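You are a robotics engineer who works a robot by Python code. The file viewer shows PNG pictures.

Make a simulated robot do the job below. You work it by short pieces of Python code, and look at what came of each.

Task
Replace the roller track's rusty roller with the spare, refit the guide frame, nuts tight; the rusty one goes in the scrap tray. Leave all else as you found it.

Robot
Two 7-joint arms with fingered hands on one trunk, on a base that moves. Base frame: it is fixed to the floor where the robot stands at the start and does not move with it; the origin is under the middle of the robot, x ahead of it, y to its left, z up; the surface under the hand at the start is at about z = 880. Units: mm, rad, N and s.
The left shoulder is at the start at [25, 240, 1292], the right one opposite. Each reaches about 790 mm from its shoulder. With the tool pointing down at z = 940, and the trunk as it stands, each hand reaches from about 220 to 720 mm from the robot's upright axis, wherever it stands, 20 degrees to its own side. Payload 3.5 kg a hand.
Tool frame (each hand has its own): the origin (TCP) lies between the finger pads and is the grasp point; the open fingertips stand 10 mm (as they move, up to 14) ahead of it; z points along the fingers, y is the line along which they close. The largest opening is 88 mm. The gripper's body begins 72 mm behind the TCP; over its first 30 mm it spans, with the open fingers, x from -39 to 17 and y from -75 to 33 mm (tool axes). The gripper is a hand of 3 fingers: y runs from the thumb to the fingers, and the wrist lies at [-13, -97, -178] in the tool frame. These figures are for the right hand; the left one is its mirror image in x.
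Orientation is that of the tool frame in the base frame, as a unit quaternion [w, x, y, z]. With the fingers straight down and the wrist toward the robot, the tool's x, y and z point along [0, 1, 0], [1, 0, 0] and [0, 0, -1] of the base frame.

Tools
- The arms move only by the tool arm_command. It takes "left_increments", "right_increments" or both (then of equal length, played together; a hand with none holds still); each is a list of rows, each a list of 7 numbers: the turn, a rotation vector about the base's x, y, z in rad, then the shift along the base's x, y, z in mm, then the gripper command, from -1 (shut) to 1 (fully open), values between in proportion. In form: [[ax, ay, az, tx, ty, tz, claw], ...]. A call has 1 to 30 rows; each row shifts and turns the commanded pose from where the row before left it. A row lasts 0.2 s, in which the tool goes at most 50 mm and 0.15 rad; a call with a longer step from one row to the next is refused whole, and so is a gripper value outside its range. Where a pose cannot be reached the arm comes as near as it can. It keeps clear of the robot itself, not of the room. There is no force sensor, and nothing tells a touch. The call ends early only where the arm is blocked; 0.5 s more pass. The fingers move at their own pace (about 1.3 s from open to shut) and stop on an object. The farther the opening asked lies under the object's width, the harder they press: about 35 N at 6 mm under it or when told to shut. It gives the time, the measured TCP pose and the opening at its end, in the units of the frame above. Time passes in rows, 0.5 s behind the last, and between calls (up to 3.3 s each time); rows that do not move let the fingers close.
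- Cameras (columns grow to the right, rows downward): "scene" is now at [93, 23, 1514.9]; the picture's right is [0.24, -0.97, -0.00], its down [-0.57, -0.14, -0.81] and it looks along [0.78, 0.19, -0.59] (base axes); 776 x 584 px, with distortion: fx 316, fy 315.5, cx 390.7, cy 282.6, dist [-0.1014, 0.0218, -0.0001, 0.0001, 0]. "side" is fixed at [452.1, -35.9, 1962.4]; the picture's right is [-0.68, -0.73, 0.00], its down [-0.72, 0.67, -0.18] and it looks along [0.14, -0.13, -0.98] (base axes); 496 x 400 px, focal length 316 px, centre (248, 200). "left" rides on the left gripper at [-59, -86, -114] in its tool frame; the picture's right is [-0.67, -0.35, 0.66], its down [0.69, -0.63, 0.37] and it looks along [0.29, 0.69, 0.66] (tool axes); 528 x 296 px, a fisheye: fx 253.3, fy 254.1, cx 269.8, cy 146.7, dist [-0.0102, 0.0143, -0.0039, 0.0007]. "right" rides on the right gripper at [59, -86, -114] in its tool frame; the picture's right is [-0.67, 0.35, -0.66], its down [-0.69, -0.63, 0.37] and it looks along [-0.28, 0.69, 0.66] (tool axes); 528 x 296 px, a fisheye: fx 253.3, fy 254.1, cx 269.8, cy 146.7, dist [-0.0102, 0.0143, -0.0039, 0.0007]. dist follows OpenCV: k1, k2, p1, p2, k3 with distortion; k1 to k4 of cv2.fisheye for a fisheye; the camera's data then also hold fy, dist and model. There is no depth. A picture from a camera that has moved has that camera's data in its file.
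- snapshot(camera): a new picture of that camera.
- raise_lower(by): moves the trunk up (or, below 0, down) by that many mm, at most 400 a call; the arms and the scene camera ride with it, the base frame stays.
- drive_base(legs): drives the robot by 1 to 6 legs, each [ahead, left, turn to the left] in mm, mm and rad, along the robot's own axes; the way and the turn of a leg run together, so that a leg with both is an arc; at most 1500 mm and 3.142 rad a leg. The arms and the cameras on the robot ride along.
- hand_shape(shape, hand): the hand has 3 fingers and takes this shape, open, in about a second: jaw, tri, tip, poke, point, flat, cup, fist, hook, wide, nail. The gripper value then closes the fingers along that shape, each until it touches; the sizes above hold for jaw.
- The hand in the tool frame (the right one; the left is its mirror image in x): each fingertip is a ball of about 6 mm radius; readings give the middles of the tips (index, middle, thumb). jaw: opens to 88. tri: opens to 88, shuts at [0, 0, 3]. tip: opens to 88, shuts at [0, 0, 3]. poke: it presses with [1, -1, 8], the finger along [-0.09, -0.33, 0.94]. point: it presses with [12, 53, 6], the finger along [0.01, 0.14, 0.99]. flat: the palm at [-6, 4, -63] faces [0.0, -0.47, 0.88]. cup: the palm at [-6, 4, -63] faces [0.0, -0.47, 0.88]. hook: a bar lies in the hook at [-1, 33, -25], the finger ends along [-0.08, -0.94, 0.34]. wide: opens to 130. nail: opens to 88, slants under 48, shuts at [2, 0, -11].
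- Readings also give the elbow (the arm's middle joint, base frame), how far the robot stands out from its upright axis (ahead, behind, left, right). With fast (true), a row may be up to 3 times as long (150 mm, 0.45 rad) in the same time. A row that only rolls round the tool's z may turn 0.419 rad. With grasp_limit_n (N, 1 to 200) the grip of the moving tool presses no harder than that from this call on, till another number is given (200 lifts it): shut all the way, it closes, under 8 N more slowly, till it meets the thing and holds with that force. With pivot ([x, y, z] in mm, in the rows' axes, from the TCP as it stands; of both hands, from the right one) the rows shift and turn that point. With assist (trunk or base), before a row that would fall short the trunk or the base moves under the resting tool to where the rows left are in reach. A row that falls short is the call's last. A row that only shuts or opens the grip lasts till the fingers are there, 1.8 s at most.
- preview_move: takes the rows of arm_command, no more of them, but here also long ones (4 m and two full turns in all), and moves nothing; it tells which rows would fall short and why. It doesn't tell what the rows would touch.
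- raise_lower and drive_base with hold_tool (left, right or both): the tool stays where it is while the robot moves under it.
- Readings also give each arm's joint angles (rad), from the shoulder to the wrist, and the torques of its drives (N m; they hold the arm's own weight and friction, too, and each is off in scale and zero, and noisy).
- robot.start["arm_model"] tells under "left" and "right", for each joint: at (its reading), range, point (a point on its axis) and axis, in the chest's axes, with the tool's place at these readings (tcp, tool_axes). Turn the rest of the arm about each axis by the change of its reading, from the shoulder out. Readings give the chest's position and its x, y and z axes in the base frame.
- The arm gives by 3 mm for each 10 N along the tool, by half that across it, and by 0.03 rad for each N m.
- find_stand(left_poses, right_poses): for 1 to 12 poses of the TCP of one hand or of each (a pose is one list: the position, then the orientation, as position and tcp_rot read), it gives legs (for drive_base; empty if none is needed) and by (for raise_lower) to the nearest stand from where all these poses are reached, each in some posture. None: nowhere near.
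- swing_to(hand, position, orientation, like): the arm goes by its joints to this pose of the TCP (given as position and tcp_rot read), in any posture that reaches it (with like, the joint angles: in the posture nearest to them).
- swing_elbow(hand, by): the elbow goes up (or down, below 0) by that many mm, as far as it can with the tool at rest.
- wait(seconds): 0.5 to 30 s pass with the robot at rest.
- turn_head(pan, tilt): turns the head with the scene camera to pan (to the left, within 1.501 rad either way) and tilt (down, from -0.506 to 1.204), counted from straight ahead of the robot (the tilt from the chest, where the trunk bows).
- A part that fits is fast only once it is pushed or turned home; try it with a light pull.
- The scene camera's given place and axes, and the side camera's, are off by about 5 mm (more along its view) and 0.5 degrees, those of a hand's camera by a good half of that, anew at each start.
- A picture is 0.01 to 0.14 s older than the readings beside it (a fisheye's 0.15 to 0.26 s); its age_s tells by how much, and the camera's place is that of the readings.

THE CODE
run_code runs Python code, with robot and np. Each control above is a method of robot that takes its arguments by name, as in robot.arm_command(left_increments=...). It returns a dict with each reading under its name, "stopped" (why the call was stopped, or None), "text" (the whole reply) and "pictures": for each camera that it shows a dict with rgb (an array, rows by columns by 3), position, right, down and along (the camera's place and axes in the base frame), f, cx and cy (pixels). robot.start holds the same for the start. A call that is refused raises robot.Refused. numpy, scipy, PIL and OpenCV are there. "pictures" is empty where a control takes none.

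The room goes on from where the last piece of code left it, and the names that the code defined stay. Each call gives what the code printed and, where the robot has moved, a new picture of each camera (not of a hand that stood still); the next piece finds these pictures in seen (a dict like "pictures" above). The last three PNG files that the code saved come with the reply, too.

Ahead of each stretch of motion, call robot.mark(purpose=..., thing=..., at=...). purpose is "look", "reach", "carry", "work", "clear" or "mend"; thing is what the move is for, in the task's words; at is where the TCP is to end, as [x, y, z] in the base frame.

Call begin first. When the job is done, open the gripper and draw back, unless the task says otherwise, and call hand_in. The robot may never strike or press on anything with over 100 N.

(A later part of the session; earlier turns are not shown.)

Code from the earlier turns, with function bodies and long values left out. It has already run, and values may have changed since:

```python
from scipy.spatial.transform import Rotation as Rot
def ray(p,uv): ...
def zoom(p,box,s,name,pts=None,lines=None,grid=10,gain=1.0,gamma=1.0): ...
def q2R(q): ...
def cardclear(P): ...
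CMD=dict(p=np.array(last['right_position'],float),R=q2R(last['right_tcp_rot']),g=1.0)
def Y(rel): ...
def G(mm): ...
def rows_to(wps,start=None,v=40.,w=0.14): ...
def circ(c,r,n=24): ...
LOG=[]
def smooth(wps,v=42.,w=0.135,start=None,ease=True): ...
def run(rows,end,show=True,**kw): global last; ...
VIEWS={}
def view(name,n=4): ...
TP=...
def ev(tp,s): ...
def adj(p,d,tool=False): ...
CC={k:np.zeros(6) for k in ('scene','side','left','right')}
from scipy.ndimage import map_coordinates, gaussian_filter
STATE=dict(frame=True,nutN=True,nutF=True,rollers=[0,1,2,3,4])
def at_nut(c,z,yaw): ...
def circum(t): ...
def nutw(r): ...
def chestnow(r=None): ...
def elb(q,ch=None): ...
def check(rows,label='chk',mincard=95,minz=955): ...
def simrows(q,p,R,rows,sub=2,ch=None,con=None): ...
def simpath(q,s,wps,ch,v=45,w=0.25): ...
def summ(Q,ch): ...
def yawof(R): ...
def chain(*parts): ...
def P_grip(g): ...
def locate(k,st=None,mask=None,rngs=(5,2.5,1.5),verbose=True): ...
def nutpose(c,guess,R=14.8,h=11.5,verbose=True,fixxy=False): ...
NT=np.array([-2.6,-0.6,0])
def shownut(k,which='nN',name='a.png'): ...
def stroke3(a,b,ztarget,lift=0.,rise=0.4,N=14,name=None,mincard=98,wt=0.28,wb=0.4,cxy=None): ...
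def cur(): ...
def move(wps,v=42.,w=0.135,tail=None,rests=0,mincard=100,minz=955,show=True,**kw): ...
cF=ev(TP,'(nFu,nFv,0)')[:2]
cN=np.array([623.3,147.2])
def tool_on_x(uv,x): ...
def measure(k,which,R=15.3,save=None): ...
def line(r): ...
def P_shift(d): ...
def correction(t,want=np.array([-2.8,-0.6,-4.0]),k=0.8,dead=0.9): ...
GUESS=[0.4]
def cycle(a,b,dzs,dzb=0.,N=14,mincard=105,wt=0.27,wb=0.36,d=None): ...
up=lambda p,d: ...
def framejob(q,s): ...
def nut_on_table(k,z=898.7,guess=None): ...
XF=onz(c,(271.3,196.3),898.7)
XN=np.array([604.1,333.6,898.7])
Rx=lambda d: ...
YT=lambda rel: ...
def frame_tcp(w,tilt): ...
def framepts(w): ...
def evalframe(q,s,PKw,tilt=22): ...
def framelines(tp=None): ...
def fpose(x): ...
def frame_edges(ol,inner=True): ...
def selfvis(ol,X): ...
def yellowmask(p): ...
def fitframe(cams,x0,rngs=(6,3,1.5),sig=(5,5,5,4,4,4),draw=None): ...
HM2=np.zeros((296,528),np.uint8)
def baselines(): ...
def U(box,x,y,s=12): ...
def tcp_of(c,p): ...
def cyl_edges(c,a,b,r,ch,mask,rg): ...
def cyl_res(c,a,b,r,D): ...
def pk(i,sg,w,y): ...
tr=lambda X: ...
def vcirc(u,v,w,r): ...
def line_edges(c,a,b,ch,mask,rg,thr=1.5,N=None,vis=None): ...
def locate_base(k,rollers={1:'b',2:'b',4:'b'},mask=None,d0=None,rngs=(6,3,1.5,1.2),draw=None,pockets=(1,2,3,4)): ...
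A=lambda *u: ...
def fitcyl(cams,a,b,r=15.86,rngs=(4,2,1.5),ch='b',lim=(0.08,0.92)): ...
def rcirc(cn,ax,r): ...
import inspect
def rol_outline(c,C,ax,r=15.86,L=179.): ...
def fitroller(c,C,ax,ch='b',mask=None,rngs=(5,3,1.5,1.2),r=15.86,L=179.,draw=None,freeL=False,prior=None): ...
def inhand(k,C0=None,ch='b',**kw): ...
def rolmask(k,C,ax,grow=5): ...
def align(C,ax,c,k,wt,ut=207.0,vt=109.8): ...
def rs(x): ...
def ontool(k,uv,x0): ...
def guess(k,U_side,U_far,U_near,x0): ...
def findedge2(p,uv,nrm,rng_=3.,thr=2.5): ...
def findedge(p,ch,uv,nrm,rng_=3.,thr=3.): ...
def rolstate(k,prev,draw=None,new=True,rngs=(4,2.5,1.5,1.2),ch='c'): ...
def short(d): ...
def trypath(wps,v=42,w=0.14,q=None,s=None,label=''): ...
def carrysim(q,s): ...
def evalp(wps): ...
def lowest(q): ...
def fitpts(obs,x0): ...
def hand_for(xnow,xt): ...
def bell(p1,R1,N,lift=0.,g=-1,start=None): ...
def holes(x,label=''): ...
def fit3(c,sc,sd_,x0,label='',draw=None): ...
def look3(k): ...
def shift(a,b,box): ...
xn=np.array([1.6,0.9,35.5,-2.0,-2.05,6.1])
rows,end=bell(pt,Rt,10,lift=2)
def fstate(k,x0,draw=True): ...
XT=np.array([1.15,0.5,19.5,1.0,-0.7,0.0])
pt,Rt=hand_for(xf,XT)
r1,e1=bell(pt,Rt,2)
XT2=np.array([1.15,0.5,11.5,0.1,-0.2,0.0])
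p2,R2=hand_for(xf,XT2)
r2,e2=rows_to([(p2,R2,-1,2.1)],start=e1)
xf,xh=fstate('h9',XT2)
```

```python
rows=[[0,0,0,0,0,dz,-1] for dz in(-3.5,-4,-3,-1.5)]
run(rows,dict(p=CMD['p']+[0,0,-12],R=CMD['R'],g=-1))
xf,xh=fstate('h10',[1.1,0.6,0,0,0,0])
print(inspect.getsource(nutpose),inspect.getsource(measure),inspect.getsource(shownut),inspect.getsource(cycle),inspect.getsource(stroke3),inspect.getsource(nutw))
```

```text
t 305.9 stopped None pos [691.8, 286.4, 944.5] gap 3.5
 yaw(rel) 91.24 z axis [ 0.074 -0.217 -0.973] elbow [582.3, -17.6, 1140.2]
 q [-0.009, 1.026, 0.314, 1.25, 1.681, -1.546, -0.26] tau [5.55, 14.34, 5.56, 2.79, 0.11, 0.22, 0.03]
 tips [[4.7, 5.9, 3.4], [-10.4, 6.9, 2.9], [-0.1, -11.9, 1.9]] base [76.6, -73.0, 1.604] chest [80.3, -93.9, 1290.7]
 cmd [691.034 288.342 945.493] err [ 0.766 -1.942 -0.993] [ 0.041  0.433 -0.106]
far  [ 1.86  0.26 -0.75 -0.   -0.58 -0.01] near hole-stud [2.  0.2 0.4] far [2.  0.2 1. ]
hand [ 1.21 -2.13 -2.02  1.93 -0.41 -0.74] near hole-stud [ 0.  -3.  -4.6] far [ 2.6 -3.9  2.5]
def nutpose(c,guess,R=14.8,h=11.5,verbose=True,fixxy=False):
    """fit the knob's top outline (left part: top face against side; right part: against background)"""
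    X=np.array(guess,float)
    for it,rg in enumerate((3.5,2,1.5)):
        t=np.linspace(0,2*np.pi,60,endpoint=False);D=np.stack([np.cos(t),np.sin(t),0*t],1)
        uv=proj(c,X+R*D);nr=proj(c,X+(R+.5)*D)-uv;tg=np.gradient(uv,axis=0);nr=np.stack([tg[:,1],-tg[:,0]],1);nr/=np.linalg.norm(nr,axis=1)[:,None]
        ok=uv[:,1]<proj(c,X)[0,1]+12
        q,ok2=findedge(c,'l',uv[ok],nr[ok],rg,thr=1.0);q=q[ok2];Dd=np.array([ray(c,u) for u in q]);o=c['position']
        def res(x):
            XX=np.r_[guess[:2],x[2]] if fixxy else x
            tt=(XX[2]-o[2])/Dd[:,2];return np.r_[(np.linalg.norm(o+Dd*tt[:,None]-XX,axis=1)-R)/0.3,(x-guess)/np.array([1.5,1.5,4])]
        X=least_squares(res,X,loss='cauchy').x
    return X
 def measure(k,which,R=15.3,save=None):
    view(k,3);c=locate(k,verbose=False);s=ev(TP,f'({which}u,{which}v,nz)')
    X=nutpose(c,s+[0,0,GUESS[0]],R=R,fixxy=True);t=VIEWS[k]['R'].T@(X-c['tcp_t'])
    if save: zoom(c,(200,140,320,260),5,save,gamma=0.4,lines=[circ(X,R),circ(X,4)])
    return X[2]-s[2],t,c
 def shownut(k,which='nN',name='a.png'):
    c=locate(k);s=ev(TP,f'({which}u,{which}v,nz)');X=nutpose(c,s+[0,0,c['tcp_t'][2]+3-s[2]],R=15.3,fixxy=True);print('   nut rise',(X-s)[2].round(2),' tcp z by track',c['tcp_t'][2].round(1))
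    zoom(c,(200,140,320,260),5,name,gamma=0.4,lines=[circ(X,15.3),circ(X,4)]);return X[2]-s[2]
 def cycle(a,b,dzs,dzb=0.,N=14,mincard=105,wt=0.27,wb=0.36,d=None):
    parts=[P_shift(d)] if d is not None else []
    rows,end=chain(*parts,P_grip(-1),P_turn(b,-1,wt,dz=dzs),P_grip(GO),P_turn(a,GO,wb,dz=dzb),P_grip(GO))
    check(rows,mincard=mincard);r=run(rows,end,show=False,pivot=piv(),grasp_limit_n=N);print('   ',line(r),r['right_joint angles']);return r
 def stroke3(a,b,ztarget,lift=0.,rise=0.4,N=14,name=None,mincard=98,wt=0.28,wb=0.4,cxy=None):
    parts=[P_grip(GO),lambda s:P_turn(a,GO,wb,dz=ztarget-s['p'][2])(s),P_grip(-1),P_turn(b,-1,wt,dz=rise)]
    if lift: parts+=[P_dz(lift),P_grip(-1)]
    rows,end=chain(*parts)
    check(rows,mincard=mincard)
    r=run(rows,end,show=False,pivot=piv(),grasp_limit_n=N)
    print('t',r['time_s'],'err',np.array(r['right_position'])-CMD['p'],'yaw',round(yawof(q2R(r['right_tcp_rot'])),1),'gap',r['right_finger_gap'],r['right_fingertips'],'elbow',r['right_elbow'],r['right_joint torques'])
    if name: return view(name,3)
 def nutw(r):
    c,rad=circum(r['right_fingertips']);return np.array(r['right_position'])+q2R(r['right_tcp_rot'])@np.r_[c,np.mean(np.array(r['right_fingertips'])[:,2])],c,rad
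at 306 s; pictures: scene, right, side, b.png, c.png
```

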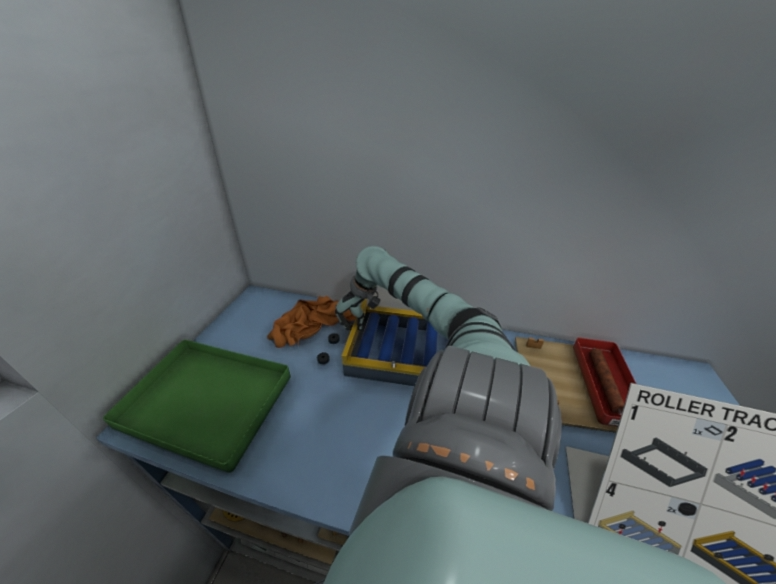

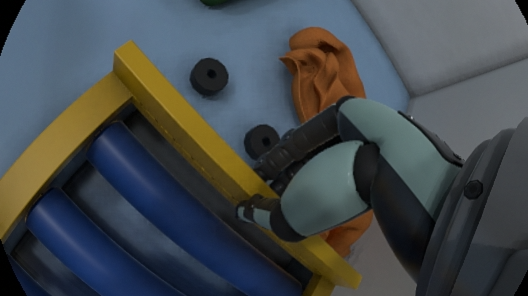

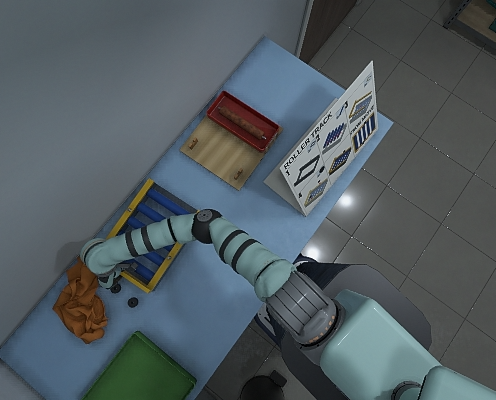

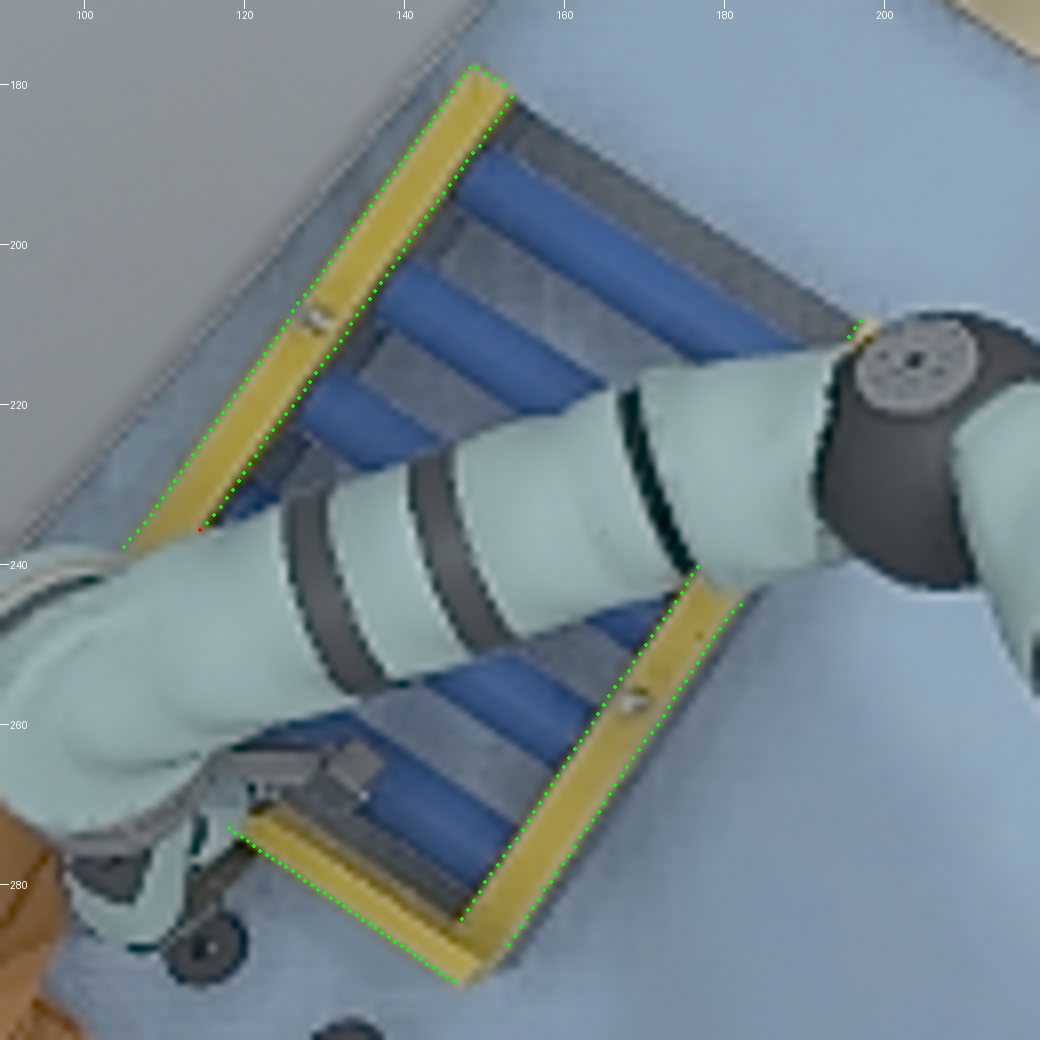

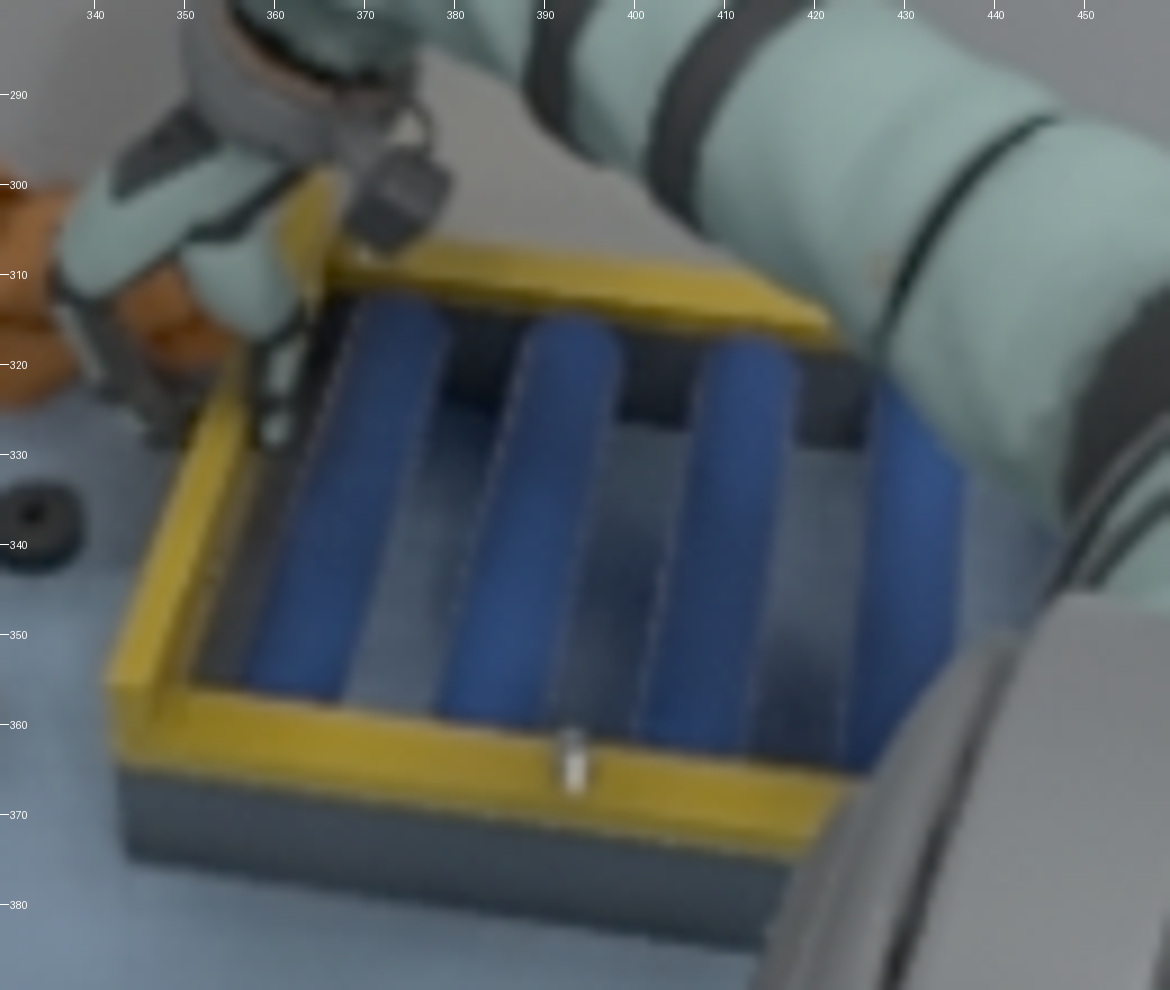

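```python
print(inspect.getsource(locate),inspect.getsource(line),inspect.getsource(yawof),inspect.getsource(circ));print(XF,XN,cF,cN,NT,STATE,GUESS)
for r in LOG:
    if 132<r['time_s']<213: print(r['time_s'],r['right_position'],round(yawof(q2R(r['right_tcp_rot']))),r['right_finger_gap'],r['right_elbow'],r['right_fingertips'])
```

```text
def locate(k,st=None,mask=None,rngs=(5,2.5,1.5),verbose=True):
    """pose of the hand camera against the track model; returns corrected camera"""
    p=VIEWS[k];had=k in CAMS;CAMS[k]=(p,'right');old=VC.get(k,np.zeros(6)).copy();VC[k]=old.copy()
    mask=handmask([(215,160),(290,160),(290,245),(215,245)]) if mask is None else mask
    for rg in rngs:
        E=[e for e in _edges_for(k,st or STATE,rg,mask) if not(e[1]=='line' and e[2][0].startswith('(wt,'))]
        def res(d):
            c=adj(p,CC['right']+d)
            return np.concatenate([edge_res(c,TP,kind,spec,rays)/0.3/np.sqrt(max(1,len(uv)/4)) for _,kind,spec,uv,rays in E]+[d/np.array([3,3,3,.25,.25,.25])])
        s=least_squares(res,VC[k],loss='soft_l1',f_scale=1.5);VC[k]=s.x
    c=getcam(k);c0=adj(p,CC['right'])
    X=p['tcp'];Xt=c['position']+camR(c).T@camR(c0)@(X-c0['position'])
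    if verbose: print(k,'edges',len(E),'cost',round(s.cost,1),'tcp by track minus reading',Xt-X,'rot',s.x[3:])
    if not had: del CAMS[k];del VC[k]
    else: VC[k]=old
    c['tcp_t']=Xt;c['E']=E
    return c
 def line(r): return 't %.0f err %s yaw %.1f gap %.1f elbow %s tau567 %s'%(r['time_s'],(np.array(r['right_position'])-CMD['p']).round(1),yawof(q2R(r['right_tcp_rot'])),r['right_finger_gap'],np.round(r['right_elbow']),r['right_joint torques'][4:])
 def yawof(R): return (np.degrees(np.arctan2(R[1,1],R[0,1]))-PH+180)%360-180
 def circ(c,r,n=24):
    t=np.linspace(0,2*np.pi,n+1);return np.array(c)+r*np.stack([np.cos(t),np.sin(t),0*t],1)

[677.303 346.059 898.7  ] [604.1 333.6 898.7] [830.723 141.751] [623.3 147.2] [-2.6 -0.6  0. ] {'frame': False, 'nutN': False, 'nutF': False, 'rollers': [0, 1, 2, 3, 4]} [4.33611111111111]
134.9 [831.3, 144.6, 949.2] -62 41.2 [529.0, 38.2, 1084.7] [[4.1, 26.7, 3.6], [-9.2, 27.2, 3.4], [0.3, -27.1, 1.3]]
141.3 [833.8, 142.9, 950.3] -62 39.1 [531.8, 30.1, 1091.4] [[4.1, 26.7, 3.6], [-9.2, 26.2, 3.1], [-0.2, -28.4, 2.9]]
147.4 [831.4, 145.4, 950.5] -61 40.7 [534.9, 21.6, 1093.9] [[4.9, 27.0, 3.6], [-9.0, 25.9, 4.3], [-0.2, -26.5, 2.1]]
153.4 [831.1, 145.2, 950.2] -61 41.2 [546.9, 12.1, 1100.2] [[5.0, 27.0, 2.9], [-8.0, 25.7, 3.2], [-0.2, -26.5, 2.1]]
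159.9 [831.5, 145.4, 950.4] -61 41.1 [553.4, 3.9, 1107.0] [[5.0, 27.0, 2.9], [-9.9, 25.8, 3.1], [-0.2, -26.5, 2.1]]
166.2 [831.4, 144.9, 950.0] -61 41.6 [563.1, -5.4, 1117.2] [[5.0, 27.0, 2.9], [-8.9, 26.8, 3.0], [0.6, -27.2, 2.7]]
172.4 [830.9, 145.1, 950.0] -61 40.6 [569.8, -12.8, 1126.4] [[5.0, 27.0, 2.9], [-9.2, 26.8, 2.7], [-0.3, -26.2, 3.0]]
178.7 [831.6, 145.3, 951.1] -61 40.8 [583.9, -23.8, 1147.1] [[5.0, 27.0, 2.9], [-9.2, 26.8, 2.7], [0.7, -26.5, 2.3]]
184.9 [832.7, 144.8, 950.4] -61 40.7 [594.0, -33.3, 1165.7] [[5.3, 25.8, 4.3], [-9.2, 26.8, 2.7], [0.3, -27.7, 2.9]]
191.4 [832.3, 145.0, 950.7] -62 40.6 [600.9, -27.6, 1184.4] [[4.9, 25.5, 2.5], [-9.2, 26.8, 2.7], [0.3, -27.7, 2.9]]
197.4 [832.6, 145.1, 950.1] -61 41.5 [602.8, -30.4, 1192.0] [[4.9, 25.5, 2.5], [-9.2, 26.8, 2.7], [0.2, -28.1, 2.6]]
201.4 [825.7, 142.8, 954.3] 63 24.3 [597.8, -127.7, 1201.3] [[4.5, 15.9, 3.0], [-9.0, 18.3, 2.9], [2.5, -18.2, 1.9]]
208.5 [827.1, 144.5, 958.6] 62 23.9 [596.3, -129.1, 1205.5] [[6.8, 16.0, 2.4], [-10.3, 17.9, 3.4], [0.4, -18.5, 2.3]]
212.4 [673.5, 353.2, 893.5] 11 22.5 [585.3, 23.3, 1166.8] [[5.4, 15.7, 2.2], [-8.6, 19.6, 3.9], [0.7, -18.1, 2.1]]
at 306 s; pictures: none, as the robot has not moved
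```

```python
ch=chestnow();q,_=cur();s=dict(CMD)
def simseq(q,s,wps,label,v=45,w=0.147):
    rows,end=smooth(wps,v,w,start=s);Q=simrows(q,s['p'],s['R'],rows,sub=1,ch=ch);print(label,len(rows),summ(Q,ch),'elbow',elb(Q[-1],ch)[3].round(),Q[-1].round(2));return Q[-1],end
def simstrokes(q,s,c,a,b,n,label):
    for i in range(n):
        wps=[(at_nut(c,950,y),Y(y),0) for y in list(np.linspace(a,b,9)[1:])+list(np.linspace(b,a,9)[1:])]
        Q,s=simpath(q,s,wps,ch,w=0.3);q=Q[-1]
        if i in(0,n//2,n-1): print('  ',label,i,summ(Q,ch),'elbow',elb(q,ch)[3].round(),'at b',elb(Q[7],ch)[3].round(),'q',q.round(2),Q[7].round(2))
    return q,s
def pick(q,s,X,yw): return simseq(q,s,[(s['p']+[0,0,28],s['R'],0),(at_nut(X,965,yw)+[0,-10,0],Y(yw+25),0),(at_nut(X,925,yw),Y(yw),0),(at_nut(X,895,yw),Y(yw),0)],'pick')
def bring(q,s,c,yw): return simseq(q,s,[(s['p']+[0,0,50],s['R'],0),(s['p']*[1,1,0]+[20,-25,990],s['R'],0),(at_nut(c,985,yw),Y(yw),0),(at_nut(c,954,yw),Y(yw),0)],'bring')
print('far first')
q1,s1=pick(q,s,XF,10);q1,s1=bring(q1,s1,cF,62);q1,s1=simstrokes(q1,s1,cF,62,-62,13,'far')
q1,s1=simseq(q1,s1,[(at_nut(cF,950,-62),Y(-62),0)],'last')
q1,s1=pick(q1,s1,XN,0);q1,s1=bring(q1,s1,cN,24);q1,s1=simstrokes(q1,s1,cN,24,-92,14,'near')
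print('near first')
q1,s1=pick(q,s,XN,10);q1,s1=bring(q1,s1,cN,24);q1,s1=simstrokes(q1,s1,cN,24,-92,14,'near')
for r in LOG:
    if 40<r['time_s']<132: print(r['time_s'],r['right_position'],round(yawof(q2R(r['right_tcp_rot']))),r['right_finger_gap'],r['right_elbow'],int(cardclear(elb(np.array(r['right_joint angles'])))))
```

```text
far first
pick 16 card 226 z 1072 j4 0.92 elbow [ 521.   14. 1072.] [ 0.11  0.73  0.19  1.4   0.59 -1.51  1.46]
bring 15 card 140 z 1074 j1 0.72 elbow [ 577. -112. 1142.] [-0.36  0.95  0.81  1.08  1.73 -1.31 -0.43]
   far 0 card 122 z 1098 j1 0.60 elbow [ 589. -124. 1171.] at b [ 551.    4. 1101.] q [-0.47  1.05  0.63  1.06  1.9  -1.12 -0.48] [ 0.1   0.82  0.7   1.11  0.65 -2.18  2.29]
   far 6 card 150 z 1164 j3 -3.66 elbow [ 601. -128. 1204.] at b [ 595.  -32. 1165.] q [ 5.72  1.18 -5.83  1.05  2.11 -0.95 -0.57] [ 6.21  1.13 -6.04  1.1   1.2  -2.08  2.58]
   far 12 card 158 z 1174 j3 -3.63 elbow [ 602. -128. 1208.] at b [ 599.  -33. 1174.] q [ 5.71  1.19 -5.85  1.05  2.13 -0.93 -0.58] [ 6.19  1.17 -6.1   1.1   1.25 -2.04  2.6 ]
last 16 card 157 z 1167 j3 -3.62 elbow [ 596.  -32. 1167.] [ 6.2   1.14 -6.06  1.1   1.21 -2.07  2.59]
pick 23 card 204 z 1030 j3 -3.59 elbow [ 463.   15. 1031.] [ 6.4   0.48 -6.04  1.61  0.45 -1.85  1.71]
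bring 9 card 104 z 1028 j1 -3.48 elbow [ 455. -184. 1053.] [ 5.78  0.42 -5.64  2.21  0.84 -1.64  1.06]
   near 0 card 93 z 993 j1 -3.85 elbow [ 471. -194. 1069.] at b [ 347.  119. 1036.] q [ 5.72  0.49 -5.69  2.2   0.83 -1.58  1.13] [ 6.82  0.07 -5.07  1.75 -0.06 -2.67  2.57]
   near 7 card 69 z 996 j1 -3.80 elbow [ 515. -210. 1119.] at b [ 355.  107. 1030.] q [ 5.6   0.7  -5.8   2.2   0.82 -1.46  1.33] [ 6.77  0.09 -5.13  1.75  0.14 -2.83  2.74]
   near 13 card 69 z 996 j1 -3.80 elbow [ 515. -210. 1119.] at b [ 355.  107. 1030.] q [ 5.6   0.7  -5.8   2.2   0.82 -1.46  1.33] [ 6.77  0.09 -5.13  1.75  0.14 -2.83  2.74]
near first
pick 16 card 209 z 1051 j4 0.66 elbow [ 502.   -7. 1052.] [ 0.04  0.64  0.12  1.65  0.58 -1.72  1.66]
bring 9 card 80 z 1053 j4 0.25 elbow [ 487. -201. 1086.] [-0.6   0.57  0.56  2.21  0.84 -1.55  1.2 ]
   near 0 card 70 z 995 j6 0.04 elbow [ 512. -210. 1115.] at b [ 354.  108. 1030.] q [-0.67  0.68  0.49  2.2   0.82 -1.47  1.31] [ 0.49  0.09  1.15  1.75  0.13 -2.82  2.73]
   near 7 card 69 z 996 j6 0.03 elbow [ 515. -210. 1119.] at b [ 355.  107. 1030.] q [-0.68  0.7   0.49  2.2   0.82 -1.46  1.33] [ 0.49  0.09  1.15  1.75  0.14 -2.83  2.75]
   near 13 card 69 z 996 j6 0.03 elbow [ 515. -210. 1119.] at b [ 355.  107. 1030.] q [-0.68  0.7   0.49  2.2   0.82 -1.46  1.33] [ 0.49  0.09  1.15  1.75  0.14 -2.83  2.75]
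46.1 [621.6, 150.2, 951.9] 25 24.4 [451.0, -181.6, 1052.0] 110
52.6 [621.1, 150.5, 952.3] 25 24.3 [447.4, -174.8, 1050.0] 114
59.2 [622.8, 148.9, 951.8] 25 24.2 [447.8, -177.1, 1046.0] 111
65.6 [622.3, 149.5, 953.4] 25 23.0 [449.7, -175.6, 1049.9] 111
72.5 [621.8, 149.8, 953.9] 25 24.5 [445.7, -174.2, 1046.7] 115
78.4 [619.8, 149.3, 956.2] 25 24.2 [439.1, -167.5, 1042.6] 121
79.1 [620.7, 149.2, 956.4] 25 24.5 [441.7, -169.3, 1041.8] 121
85.2 [622.8, 148.4, 954.3] 24 22.3 [441.9, -168.2, 1044.6] 118
91.3 [620.6, 151.4, 956.1] 24 22.3 [444.4, -171.4, 1043.2] 119
97.8 [620.3, 151.8, 956.4] 24 22.6 [442.2, -165.4, 1041.0] 121
104.0 [621.0, 151.2, 956.6] 25 23.5 [433.8, -165.5, 1034.4] 128
104.5 [621.4, 150.4, 957.9] 25 23.2 [433.9, -163.1, 1035.1] 128
110.5 [621.5, 147.5, 957.9] 24 24.4 [432.6, -161.7, 1031.4] 130
116.7 [621.1, 148.3, 962.1] 25 24.5 [435.3, -163.1, 1036.3] 128
118.2 [621.2, 149.4, 984.7] 24 24.5 [444.6, -159.0, 1038.0] 128
120.3 [602.5, 336.2, 898.9] 10 23.6 [459.2, 5.6, 1029.2] 283
121.0 [603.4, 335.1, 895.0] 10 23.6 [459.2, 5.6, 1029.2] 282
122.4 [603.4, 335.1, 894.6] 10 45.5 [459.2, 5.6, 1029.2] 282
125.4 [834.4, 144.3, 972.4] -61 46.0 [524.9, 49.5, 1090.6] 305
127.0 [832.3, 144.1, 948.8] -61 44.6 [521.8, 45.1, 1085.3] 302
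131.5 [827.2, 143.3, 951.3] 62 21.8 [571.7, -102.3, 1132.9] 164
at 306 s; pictures: none, as the robot has not moved
```

```python
STATE['frame']=True
robot.mark(purpose='clear',thing='guide frame',at=[691.,292.,976.])
g=G(40)
r1,e1=chain(P_grip(g));r2,e2=smooth([(CMD['p']+[0,2,31],CMD['R'],g)],v=18,start=e1);check(r1+r2);run(r1+r2,e2,show=False)
NT2=np.array([-1.8,-0.6,0])
def at2(c,z,yaw): R=Y(yaw);return np.array([c[0],c[1],z])-R@NT2
robot.mark(purpose='reach',thing='nut for the far stud',at=[float(x) for x in at2(XF,895,10)])
g=G(44)
move([(at2(XF,976,10)+[2,-12,0],Y(42)@Rx(3),g),(at2(XF,950,10),Y(16),g),(at2(XF,917,10),Y(10),g)],v=32,w=0.147)
last=robot.wait(seconds=0.5)
p=view('m0',4);c=adj(p,CC['right'])
X=nutpose(c,XF,R=15.3);print(X,p['R'].T@(X-p['tcp']))
zoom(c,(160,120,320,280),6,'/tmp/a.png',gamma=0.45,lines=[circ(X,15.3),circ(X,4)])
```

```text
chk card 246 elbow zmin 1140 elbow0 [ 582.  -18. 1141.] elbow1 [ 590.  -20. 1155.] limit margin j5 1.12
chk card 237 elbow zmin 1080 elbow0 [ 587.  -20. 1150.] elbow1 [ 530.   13. 1081.] limit margin j4 0.95
t 311.2 stopped None pos [678.3, 347.1, 915.1] gap 43.2
 yaw(rel) 10.35 z axis [ 0.001  0.002 -1.   ] elbow [524.1, 13.9, 1077.5]
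 q [0.11, 0.761, 0.204, 1.447, 0.658, -1.587, 1.471] tau [7.0, 10.27, 4.7, 3.2, -0.17, 0.05, 0.02]
 tips [[5.0, 28.3, 3.2], [-10.0, 28.2, 4.5], [0.1, -29.0, 2.6]] base [76.6, -73.0, 1.604] chest [78.9, -93.7, 1290.1]
 cmd [677.11  347.946 917.   ] err [ 1.19  -0.846 -1.9  ] [ 0.096 -0.062  0.353]
[676.809 347.458 897.008] [ 0.845 -1.473 18.292]
at 312 s; pictures: scene, right, side, a.png
```

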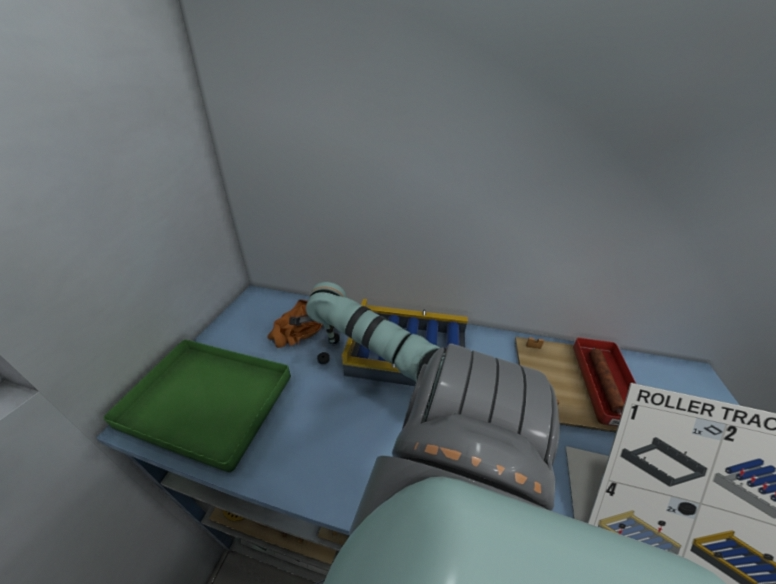

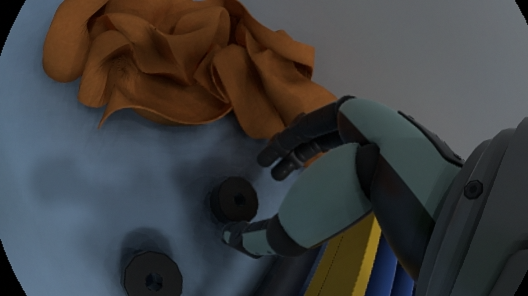

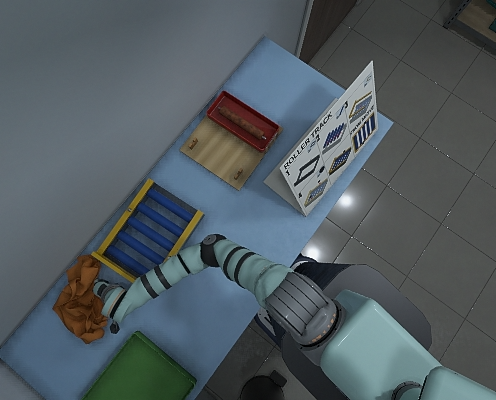

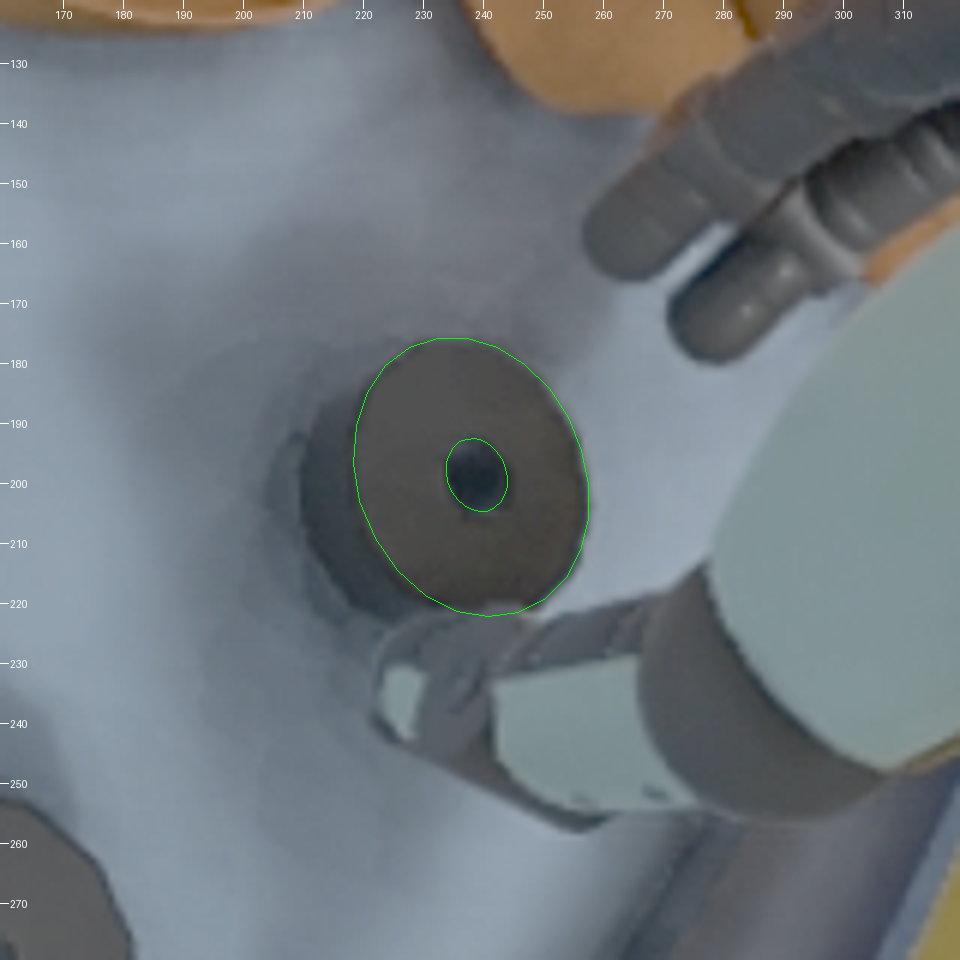

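```python
t=p['R'].T@(X-p['tcp']);d=p['R']@(t-np.array([-1.6,-0.5,-2.7]));print(d)
move([(CMD['p']+d,None,G(41))],v=12)
run(*chain(P_grip(-1)),grasp_limit_n=10)
def nutin(k,t0=(-1.6,-0.5,-2.7),save='/tmp/a.png',new=True):
    p=view(k,5) if new else VIEWS[k];c=adj(p,CC['right']);X=nutpose(c,p['tcp']+p['R']@np.array(t0),R=15.3);t=p['R'].T@(X-p['tcp'])
    print(k,'nut top in tool',t.round(2),'world',X.round(1))
    zoom(c,(200,140,320,260),8,save,gamma=0.42,lines=[circ(X,15.3),circ(X,4)]);return t
t=nutin('m1')
```

```text
[ -1.899   1.821 -20.992]
chk card 279 elbow zmin 1075 elbow0 [ 526.   14. 1078.] elbow1 [ 523.   15. 1075.] limit margin j4 1.08
t 313.3 stopped None pos [676.2, 349.1, 895.3] gap 41.3
 yaw(rel) 10.2 z axis [ 0.  0. -1.] elbow [522.6, 19.3, 1077.1]
 q [0.12, 0.745, 0.175, 1.389, 0.613, -1.517, 1.463] tau [6.86, 10.82, 4.37, 3.35, -0.23, 0.1, 0.01]
 tips [[3.9, 25.6, 2.6], [-11.0, 25.9, 3.3], [0.0, -27.2, 2.3]] base [76.6, -73.0, 1.604] chest [78.8, -93.6, 1290.1]
 cmd [675.21  349.767 896.008] err [ 0.99  -0.667 -0.708] [0.    0.    0.195]
t 314.9 stopped None pos [677.5, 349.5, 894.6] gap 24.6
 yaw(rel) 10.35 z axis [ 0.  0. -1.] elbow [522.6, 19.3, 1077.1]
 q [0.119, 0.745, 0.173, 1.388, 0.611, -1.515, 1.461] tau [6.52, 10.33, 4.53, 3.25, -0.19, 0.07, 0.01]
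 tips [[5.4, 16.8, 2.1], [-9.1, 16.6, 4.3], [0.3, -20.7, 2.9]] base [76.6, -73.0, 1.604] chest [78.8, -93.6, 1290.1]
 cmd [675.21  349.767 896.008] err [ 2.29  -0.267 -1.408] [0.    0.    0.353]
m1 nut top in tool [-2.77 -0.59 -1.56] world [678.1 346.7 896.2]
at 315 s; pictures: scene, right, side, a.png
```

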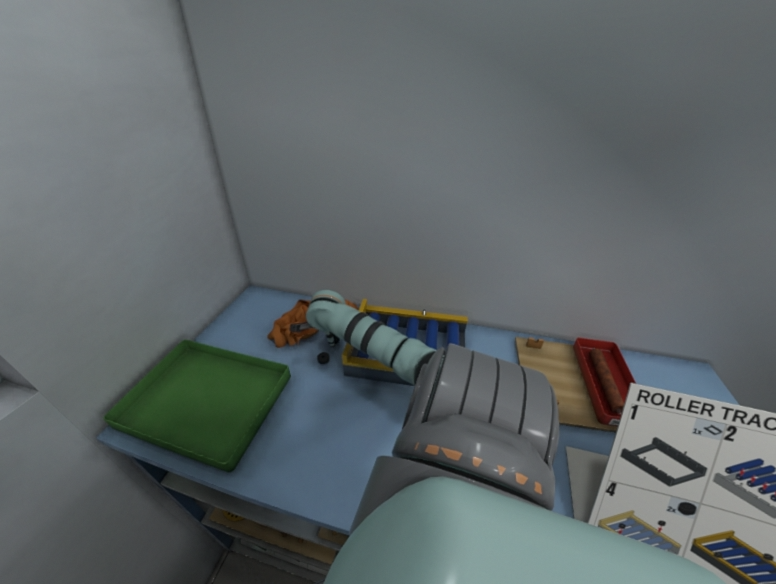

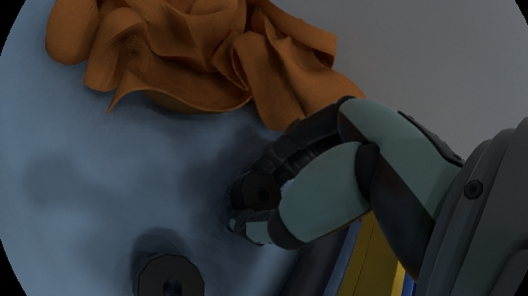

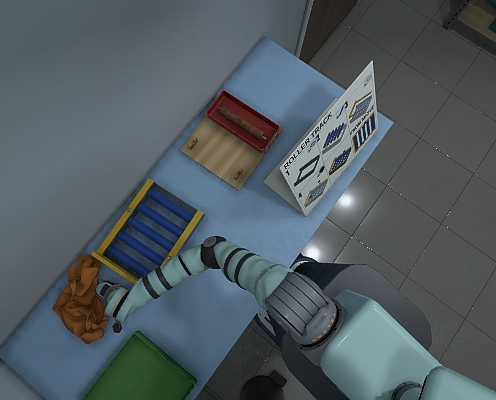

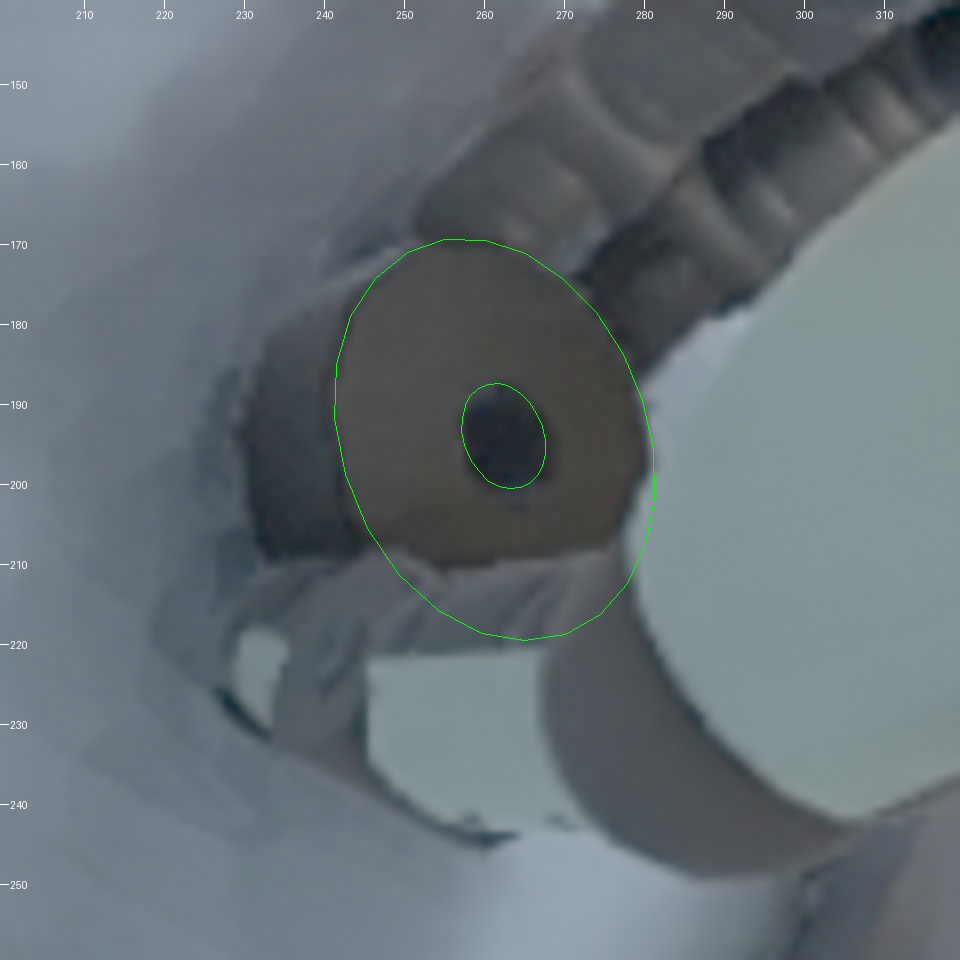

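```python
NT=np.array([-2.6,-0.7,0.])
tg=at_nut(cF,973,60)
robot.mark(purpose='carry',thing='nut for the far stud',at=[float(tg[0]),float(tg[1]),954.])
move([(CMD['p']+[0,0,45],Y(10),-1),((688,325,988),Y(15),-1),((800,180,990),Y(52),-1),(tg,Y(60),-1)],v=38,w=0.14)
last=robot.wait(seconds=0.5)
t=nutin('m2',t)
c=locate('m2');sF=ev(TP,'(nFu,nFv,H+rt)');print(sF,c['tcp_t'])
zoom(c,(120,120,320,296),6,'/tmp/b.png',gamma=0.45,lines=[circ(sF,4),circ(sF+[0,0,14.5],4)])
```

```text
chk card 145 elbow zmin 1078 elbow0 [ 527.   16. 1079.] elbow1 [ 578. -117. 1149.] limit margin j1 0.74
t 317.4 stopped None pos [828.9, 143.2, 970.4] gap 23.7
 yaw(rel) 59.96 z axis [-0.007  0.005 -1.   ] elbow [576.1, -115.7, 1150.3]
 q [-0.393, 0.972, 0.817, 1.127, 1.726, -1.311, -0.335] tau [-1.54, 13.29, 5.01, 2.75, 0.24, 0.43, 0.01]
 tips [[5.4, 16.8, 2.1], [-9.9, 16.6, 4.6], [0.1, -21.1, 1.4]] base [76.6, -73.0, 1.604] chest [80.7, -94.2, 1289.9]
 cmd [828.41  143.128 973.   ] err [ 0.49   0.072 -2.6  ] [ 0.29   0.423 -0.042]
m2 nut top in tool [-4.48 -0.44 -1.16] world [832.8 141.1 971.4]
m2 edges 15 cost 83.5 tcp by track minus reading [-0.437 -2.33   0.908] rot [-0.081 -0.208 -0.084]
[830.723 141.751 934.558] [828.163 140.37  971.208]
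at 318 s; pictures: scene, right, side, a.png, b.png
```

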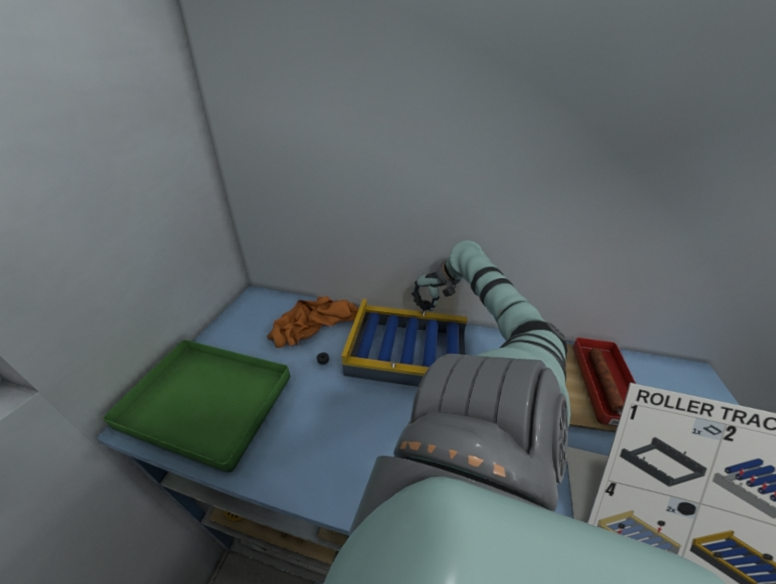

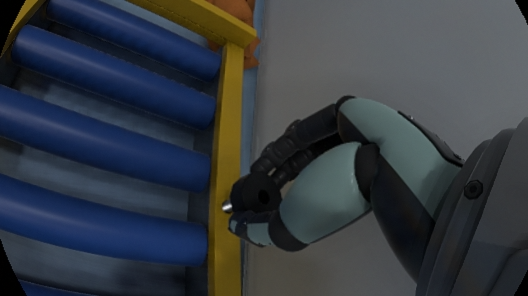

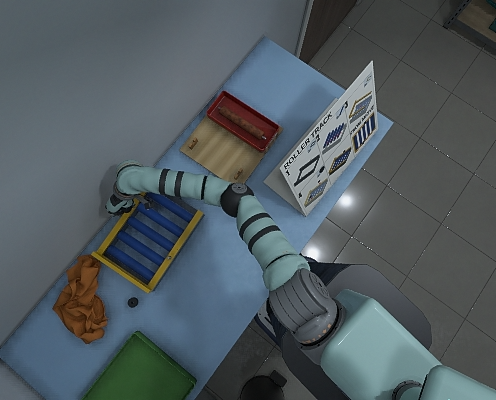

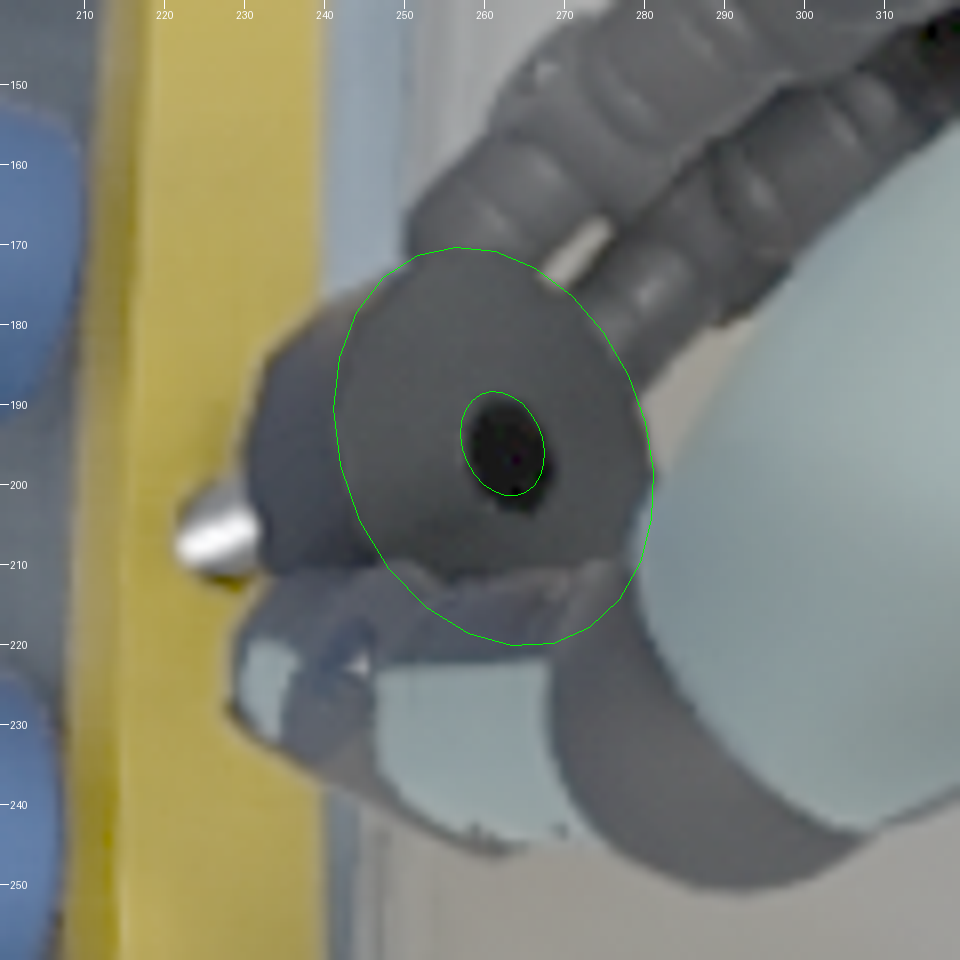

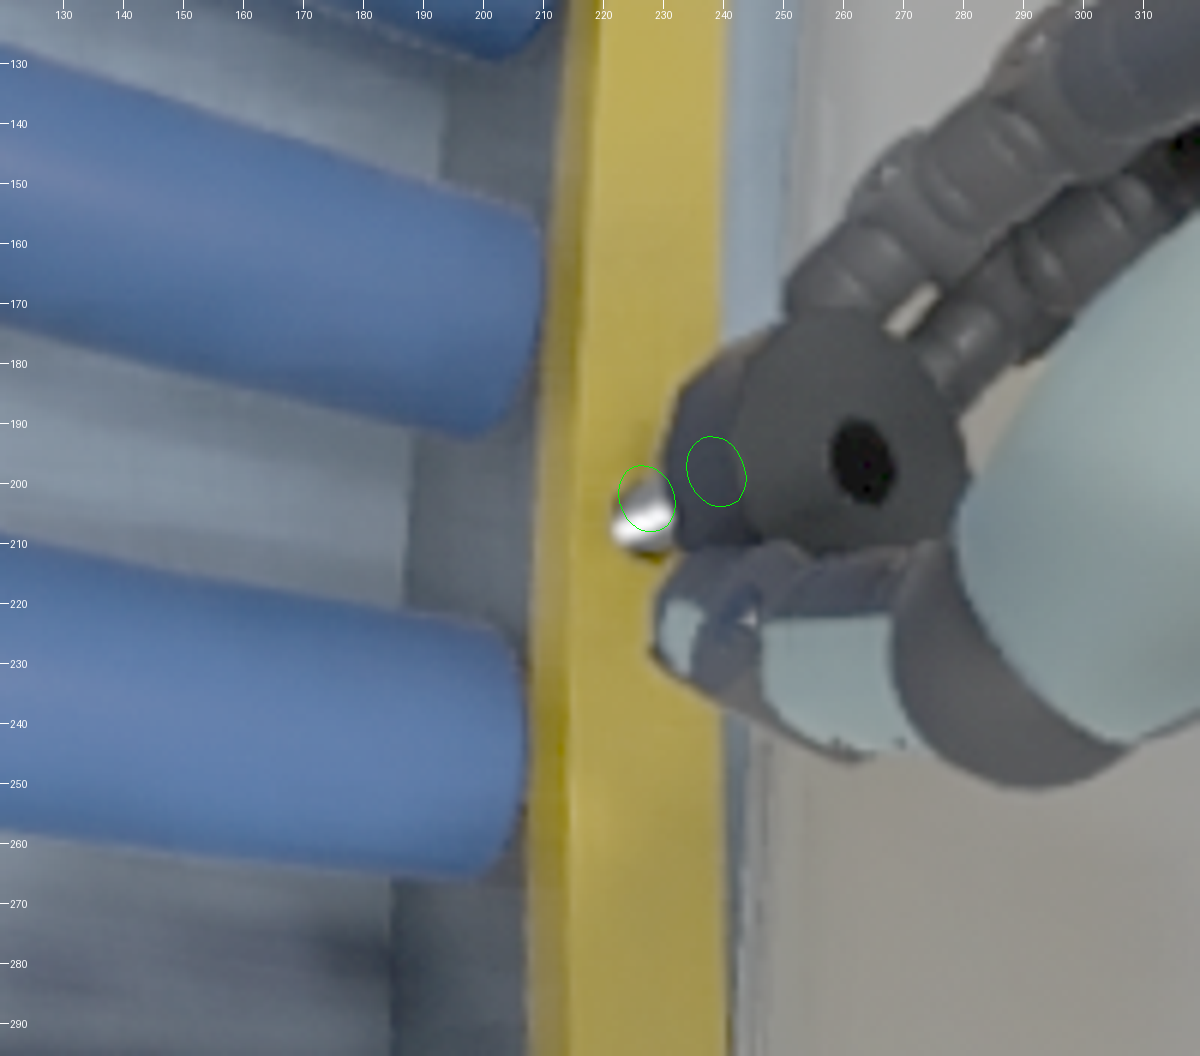

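```python
def holepx(p,u0,rad=9):
    a=gaussian_filter(p['rgb'].astype(float).mean(2),0.5);yy,xx=np.mgrid[:a.shape[0],:a.shape[1]];u=np.array(u0,float)
    for it in range(3):
        m_=np.hypot((xx-u[0])/0.85,yy-u[1])<rad;ring=(np.hypot((xx-u[0])/0.85,yy-u[1])<rad+2)&~m_
        hi_,lo_=np.median(a[ring]),np.percentile(a[m_],8);w=np.clip((hi_-a)/(hi_-lo_+1e-6),0,1);w=np.clip((w-0.3)/0.4,0,1)*m_;u=np.array([(w*xx).sum(),(w*yy).sum()])/w.sum()
    return u
def nut_tool(p,u,y):
    c=adj(p,CC['right']);o=p['R'].T@(c['position']-p['tcp']);d=p['R'].T@ray(c,u);return o+d*(y-o[1])/d[1]
def stud_tool(p,u,z,dz):
    c=adj(p,CC['right']);o=c['position']+[0,0,dz];d=ray(c,np.array(u,float));X=o+d*(z-o[2])/d[2];return X-[0,0,dz]
p=VIEWS['m2'];u=holepx(p,(263,196));print(u,circum(p['tips']))
for y in(-0.4,-1.2,-2): print(y,nut_tool(p,u,y).round(2))
for dz in(0.5,1.4,2.3):
    S=stud_tool(p,(227.0,205.9),934.56,dz);print(dz,S.round(2),'in tool at nut height',(p['R'].T@(np.r_[S[:2],p['tcp'][2]-15]-p['tcp'])).round(2))
print(list(VIEWS.keys()))
c=adj(p,CC['right']);S=stud_tool(p,(227.0,205.9),934.56,1.4)
zoom(c,(205,185,250,225),22,'/tmp/a.png',gamma=0.5,lines=[circ(S,4),circ(S,5),circ(S+[0,0,14.5],4)],grid=5)
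```

```text
[263.325 196.859] (array([-2.015, -1.292]), np.float64(19.552378874318975))
-0.4 [-6.07 -0.4  -0.3 ]
-1.2 [-5.49 -1.2  -1.37]
-2 [-4.9  -2.   -2.44]
0.5 [831.22 141.35 934.06] in tool at nut height [-2.98 -0.61 14.98]
1.4 [831.69 141.74 933.16] in tool at nut height [-3.33 -0.1  14.98]
2.3 [832.16 142.13 932.26] in tool at nut height [-3.67  0.4  14.98]
['v1', 'v2', 'v3', 'v4', 'v5', 'v6', 'v7', 'v8', 'v9', 'n0', 'n1', 'n2', 'n3', 'n3b', 'n5', 'n7', 'n7b', 'n9', 'n_up', 'n_down', 'n_down2', 'n_rel', 'f0', 'f1', 'f2', 'f3', 'f40', 'f41', 'f50', 'f51', 'f52', 'f53', 'f60', 'f61', 'f62', 'f63', 'f7', 'f8', 'f_down', 'f_rel', 'g0', 'g1', 'g2', 'g3', 'g4', 'g5', 'g6', 'g7', 'r0', 'r1', 'r2', 'r3', 't0', 't1', 's0', 's1', 's2', 's3', 's4', 's5', 's6', 's7', 's8', 's9', 's10', 'h0', 'h1', 'h2', 'h3', 'h4', 'h5', 'h6_0', 'h6_1', 'h6_2', 'h7', 'h8', 'h9', 'h10', 'm0', 'm1', 'm2']
at 318 s; pictures: a.png
```

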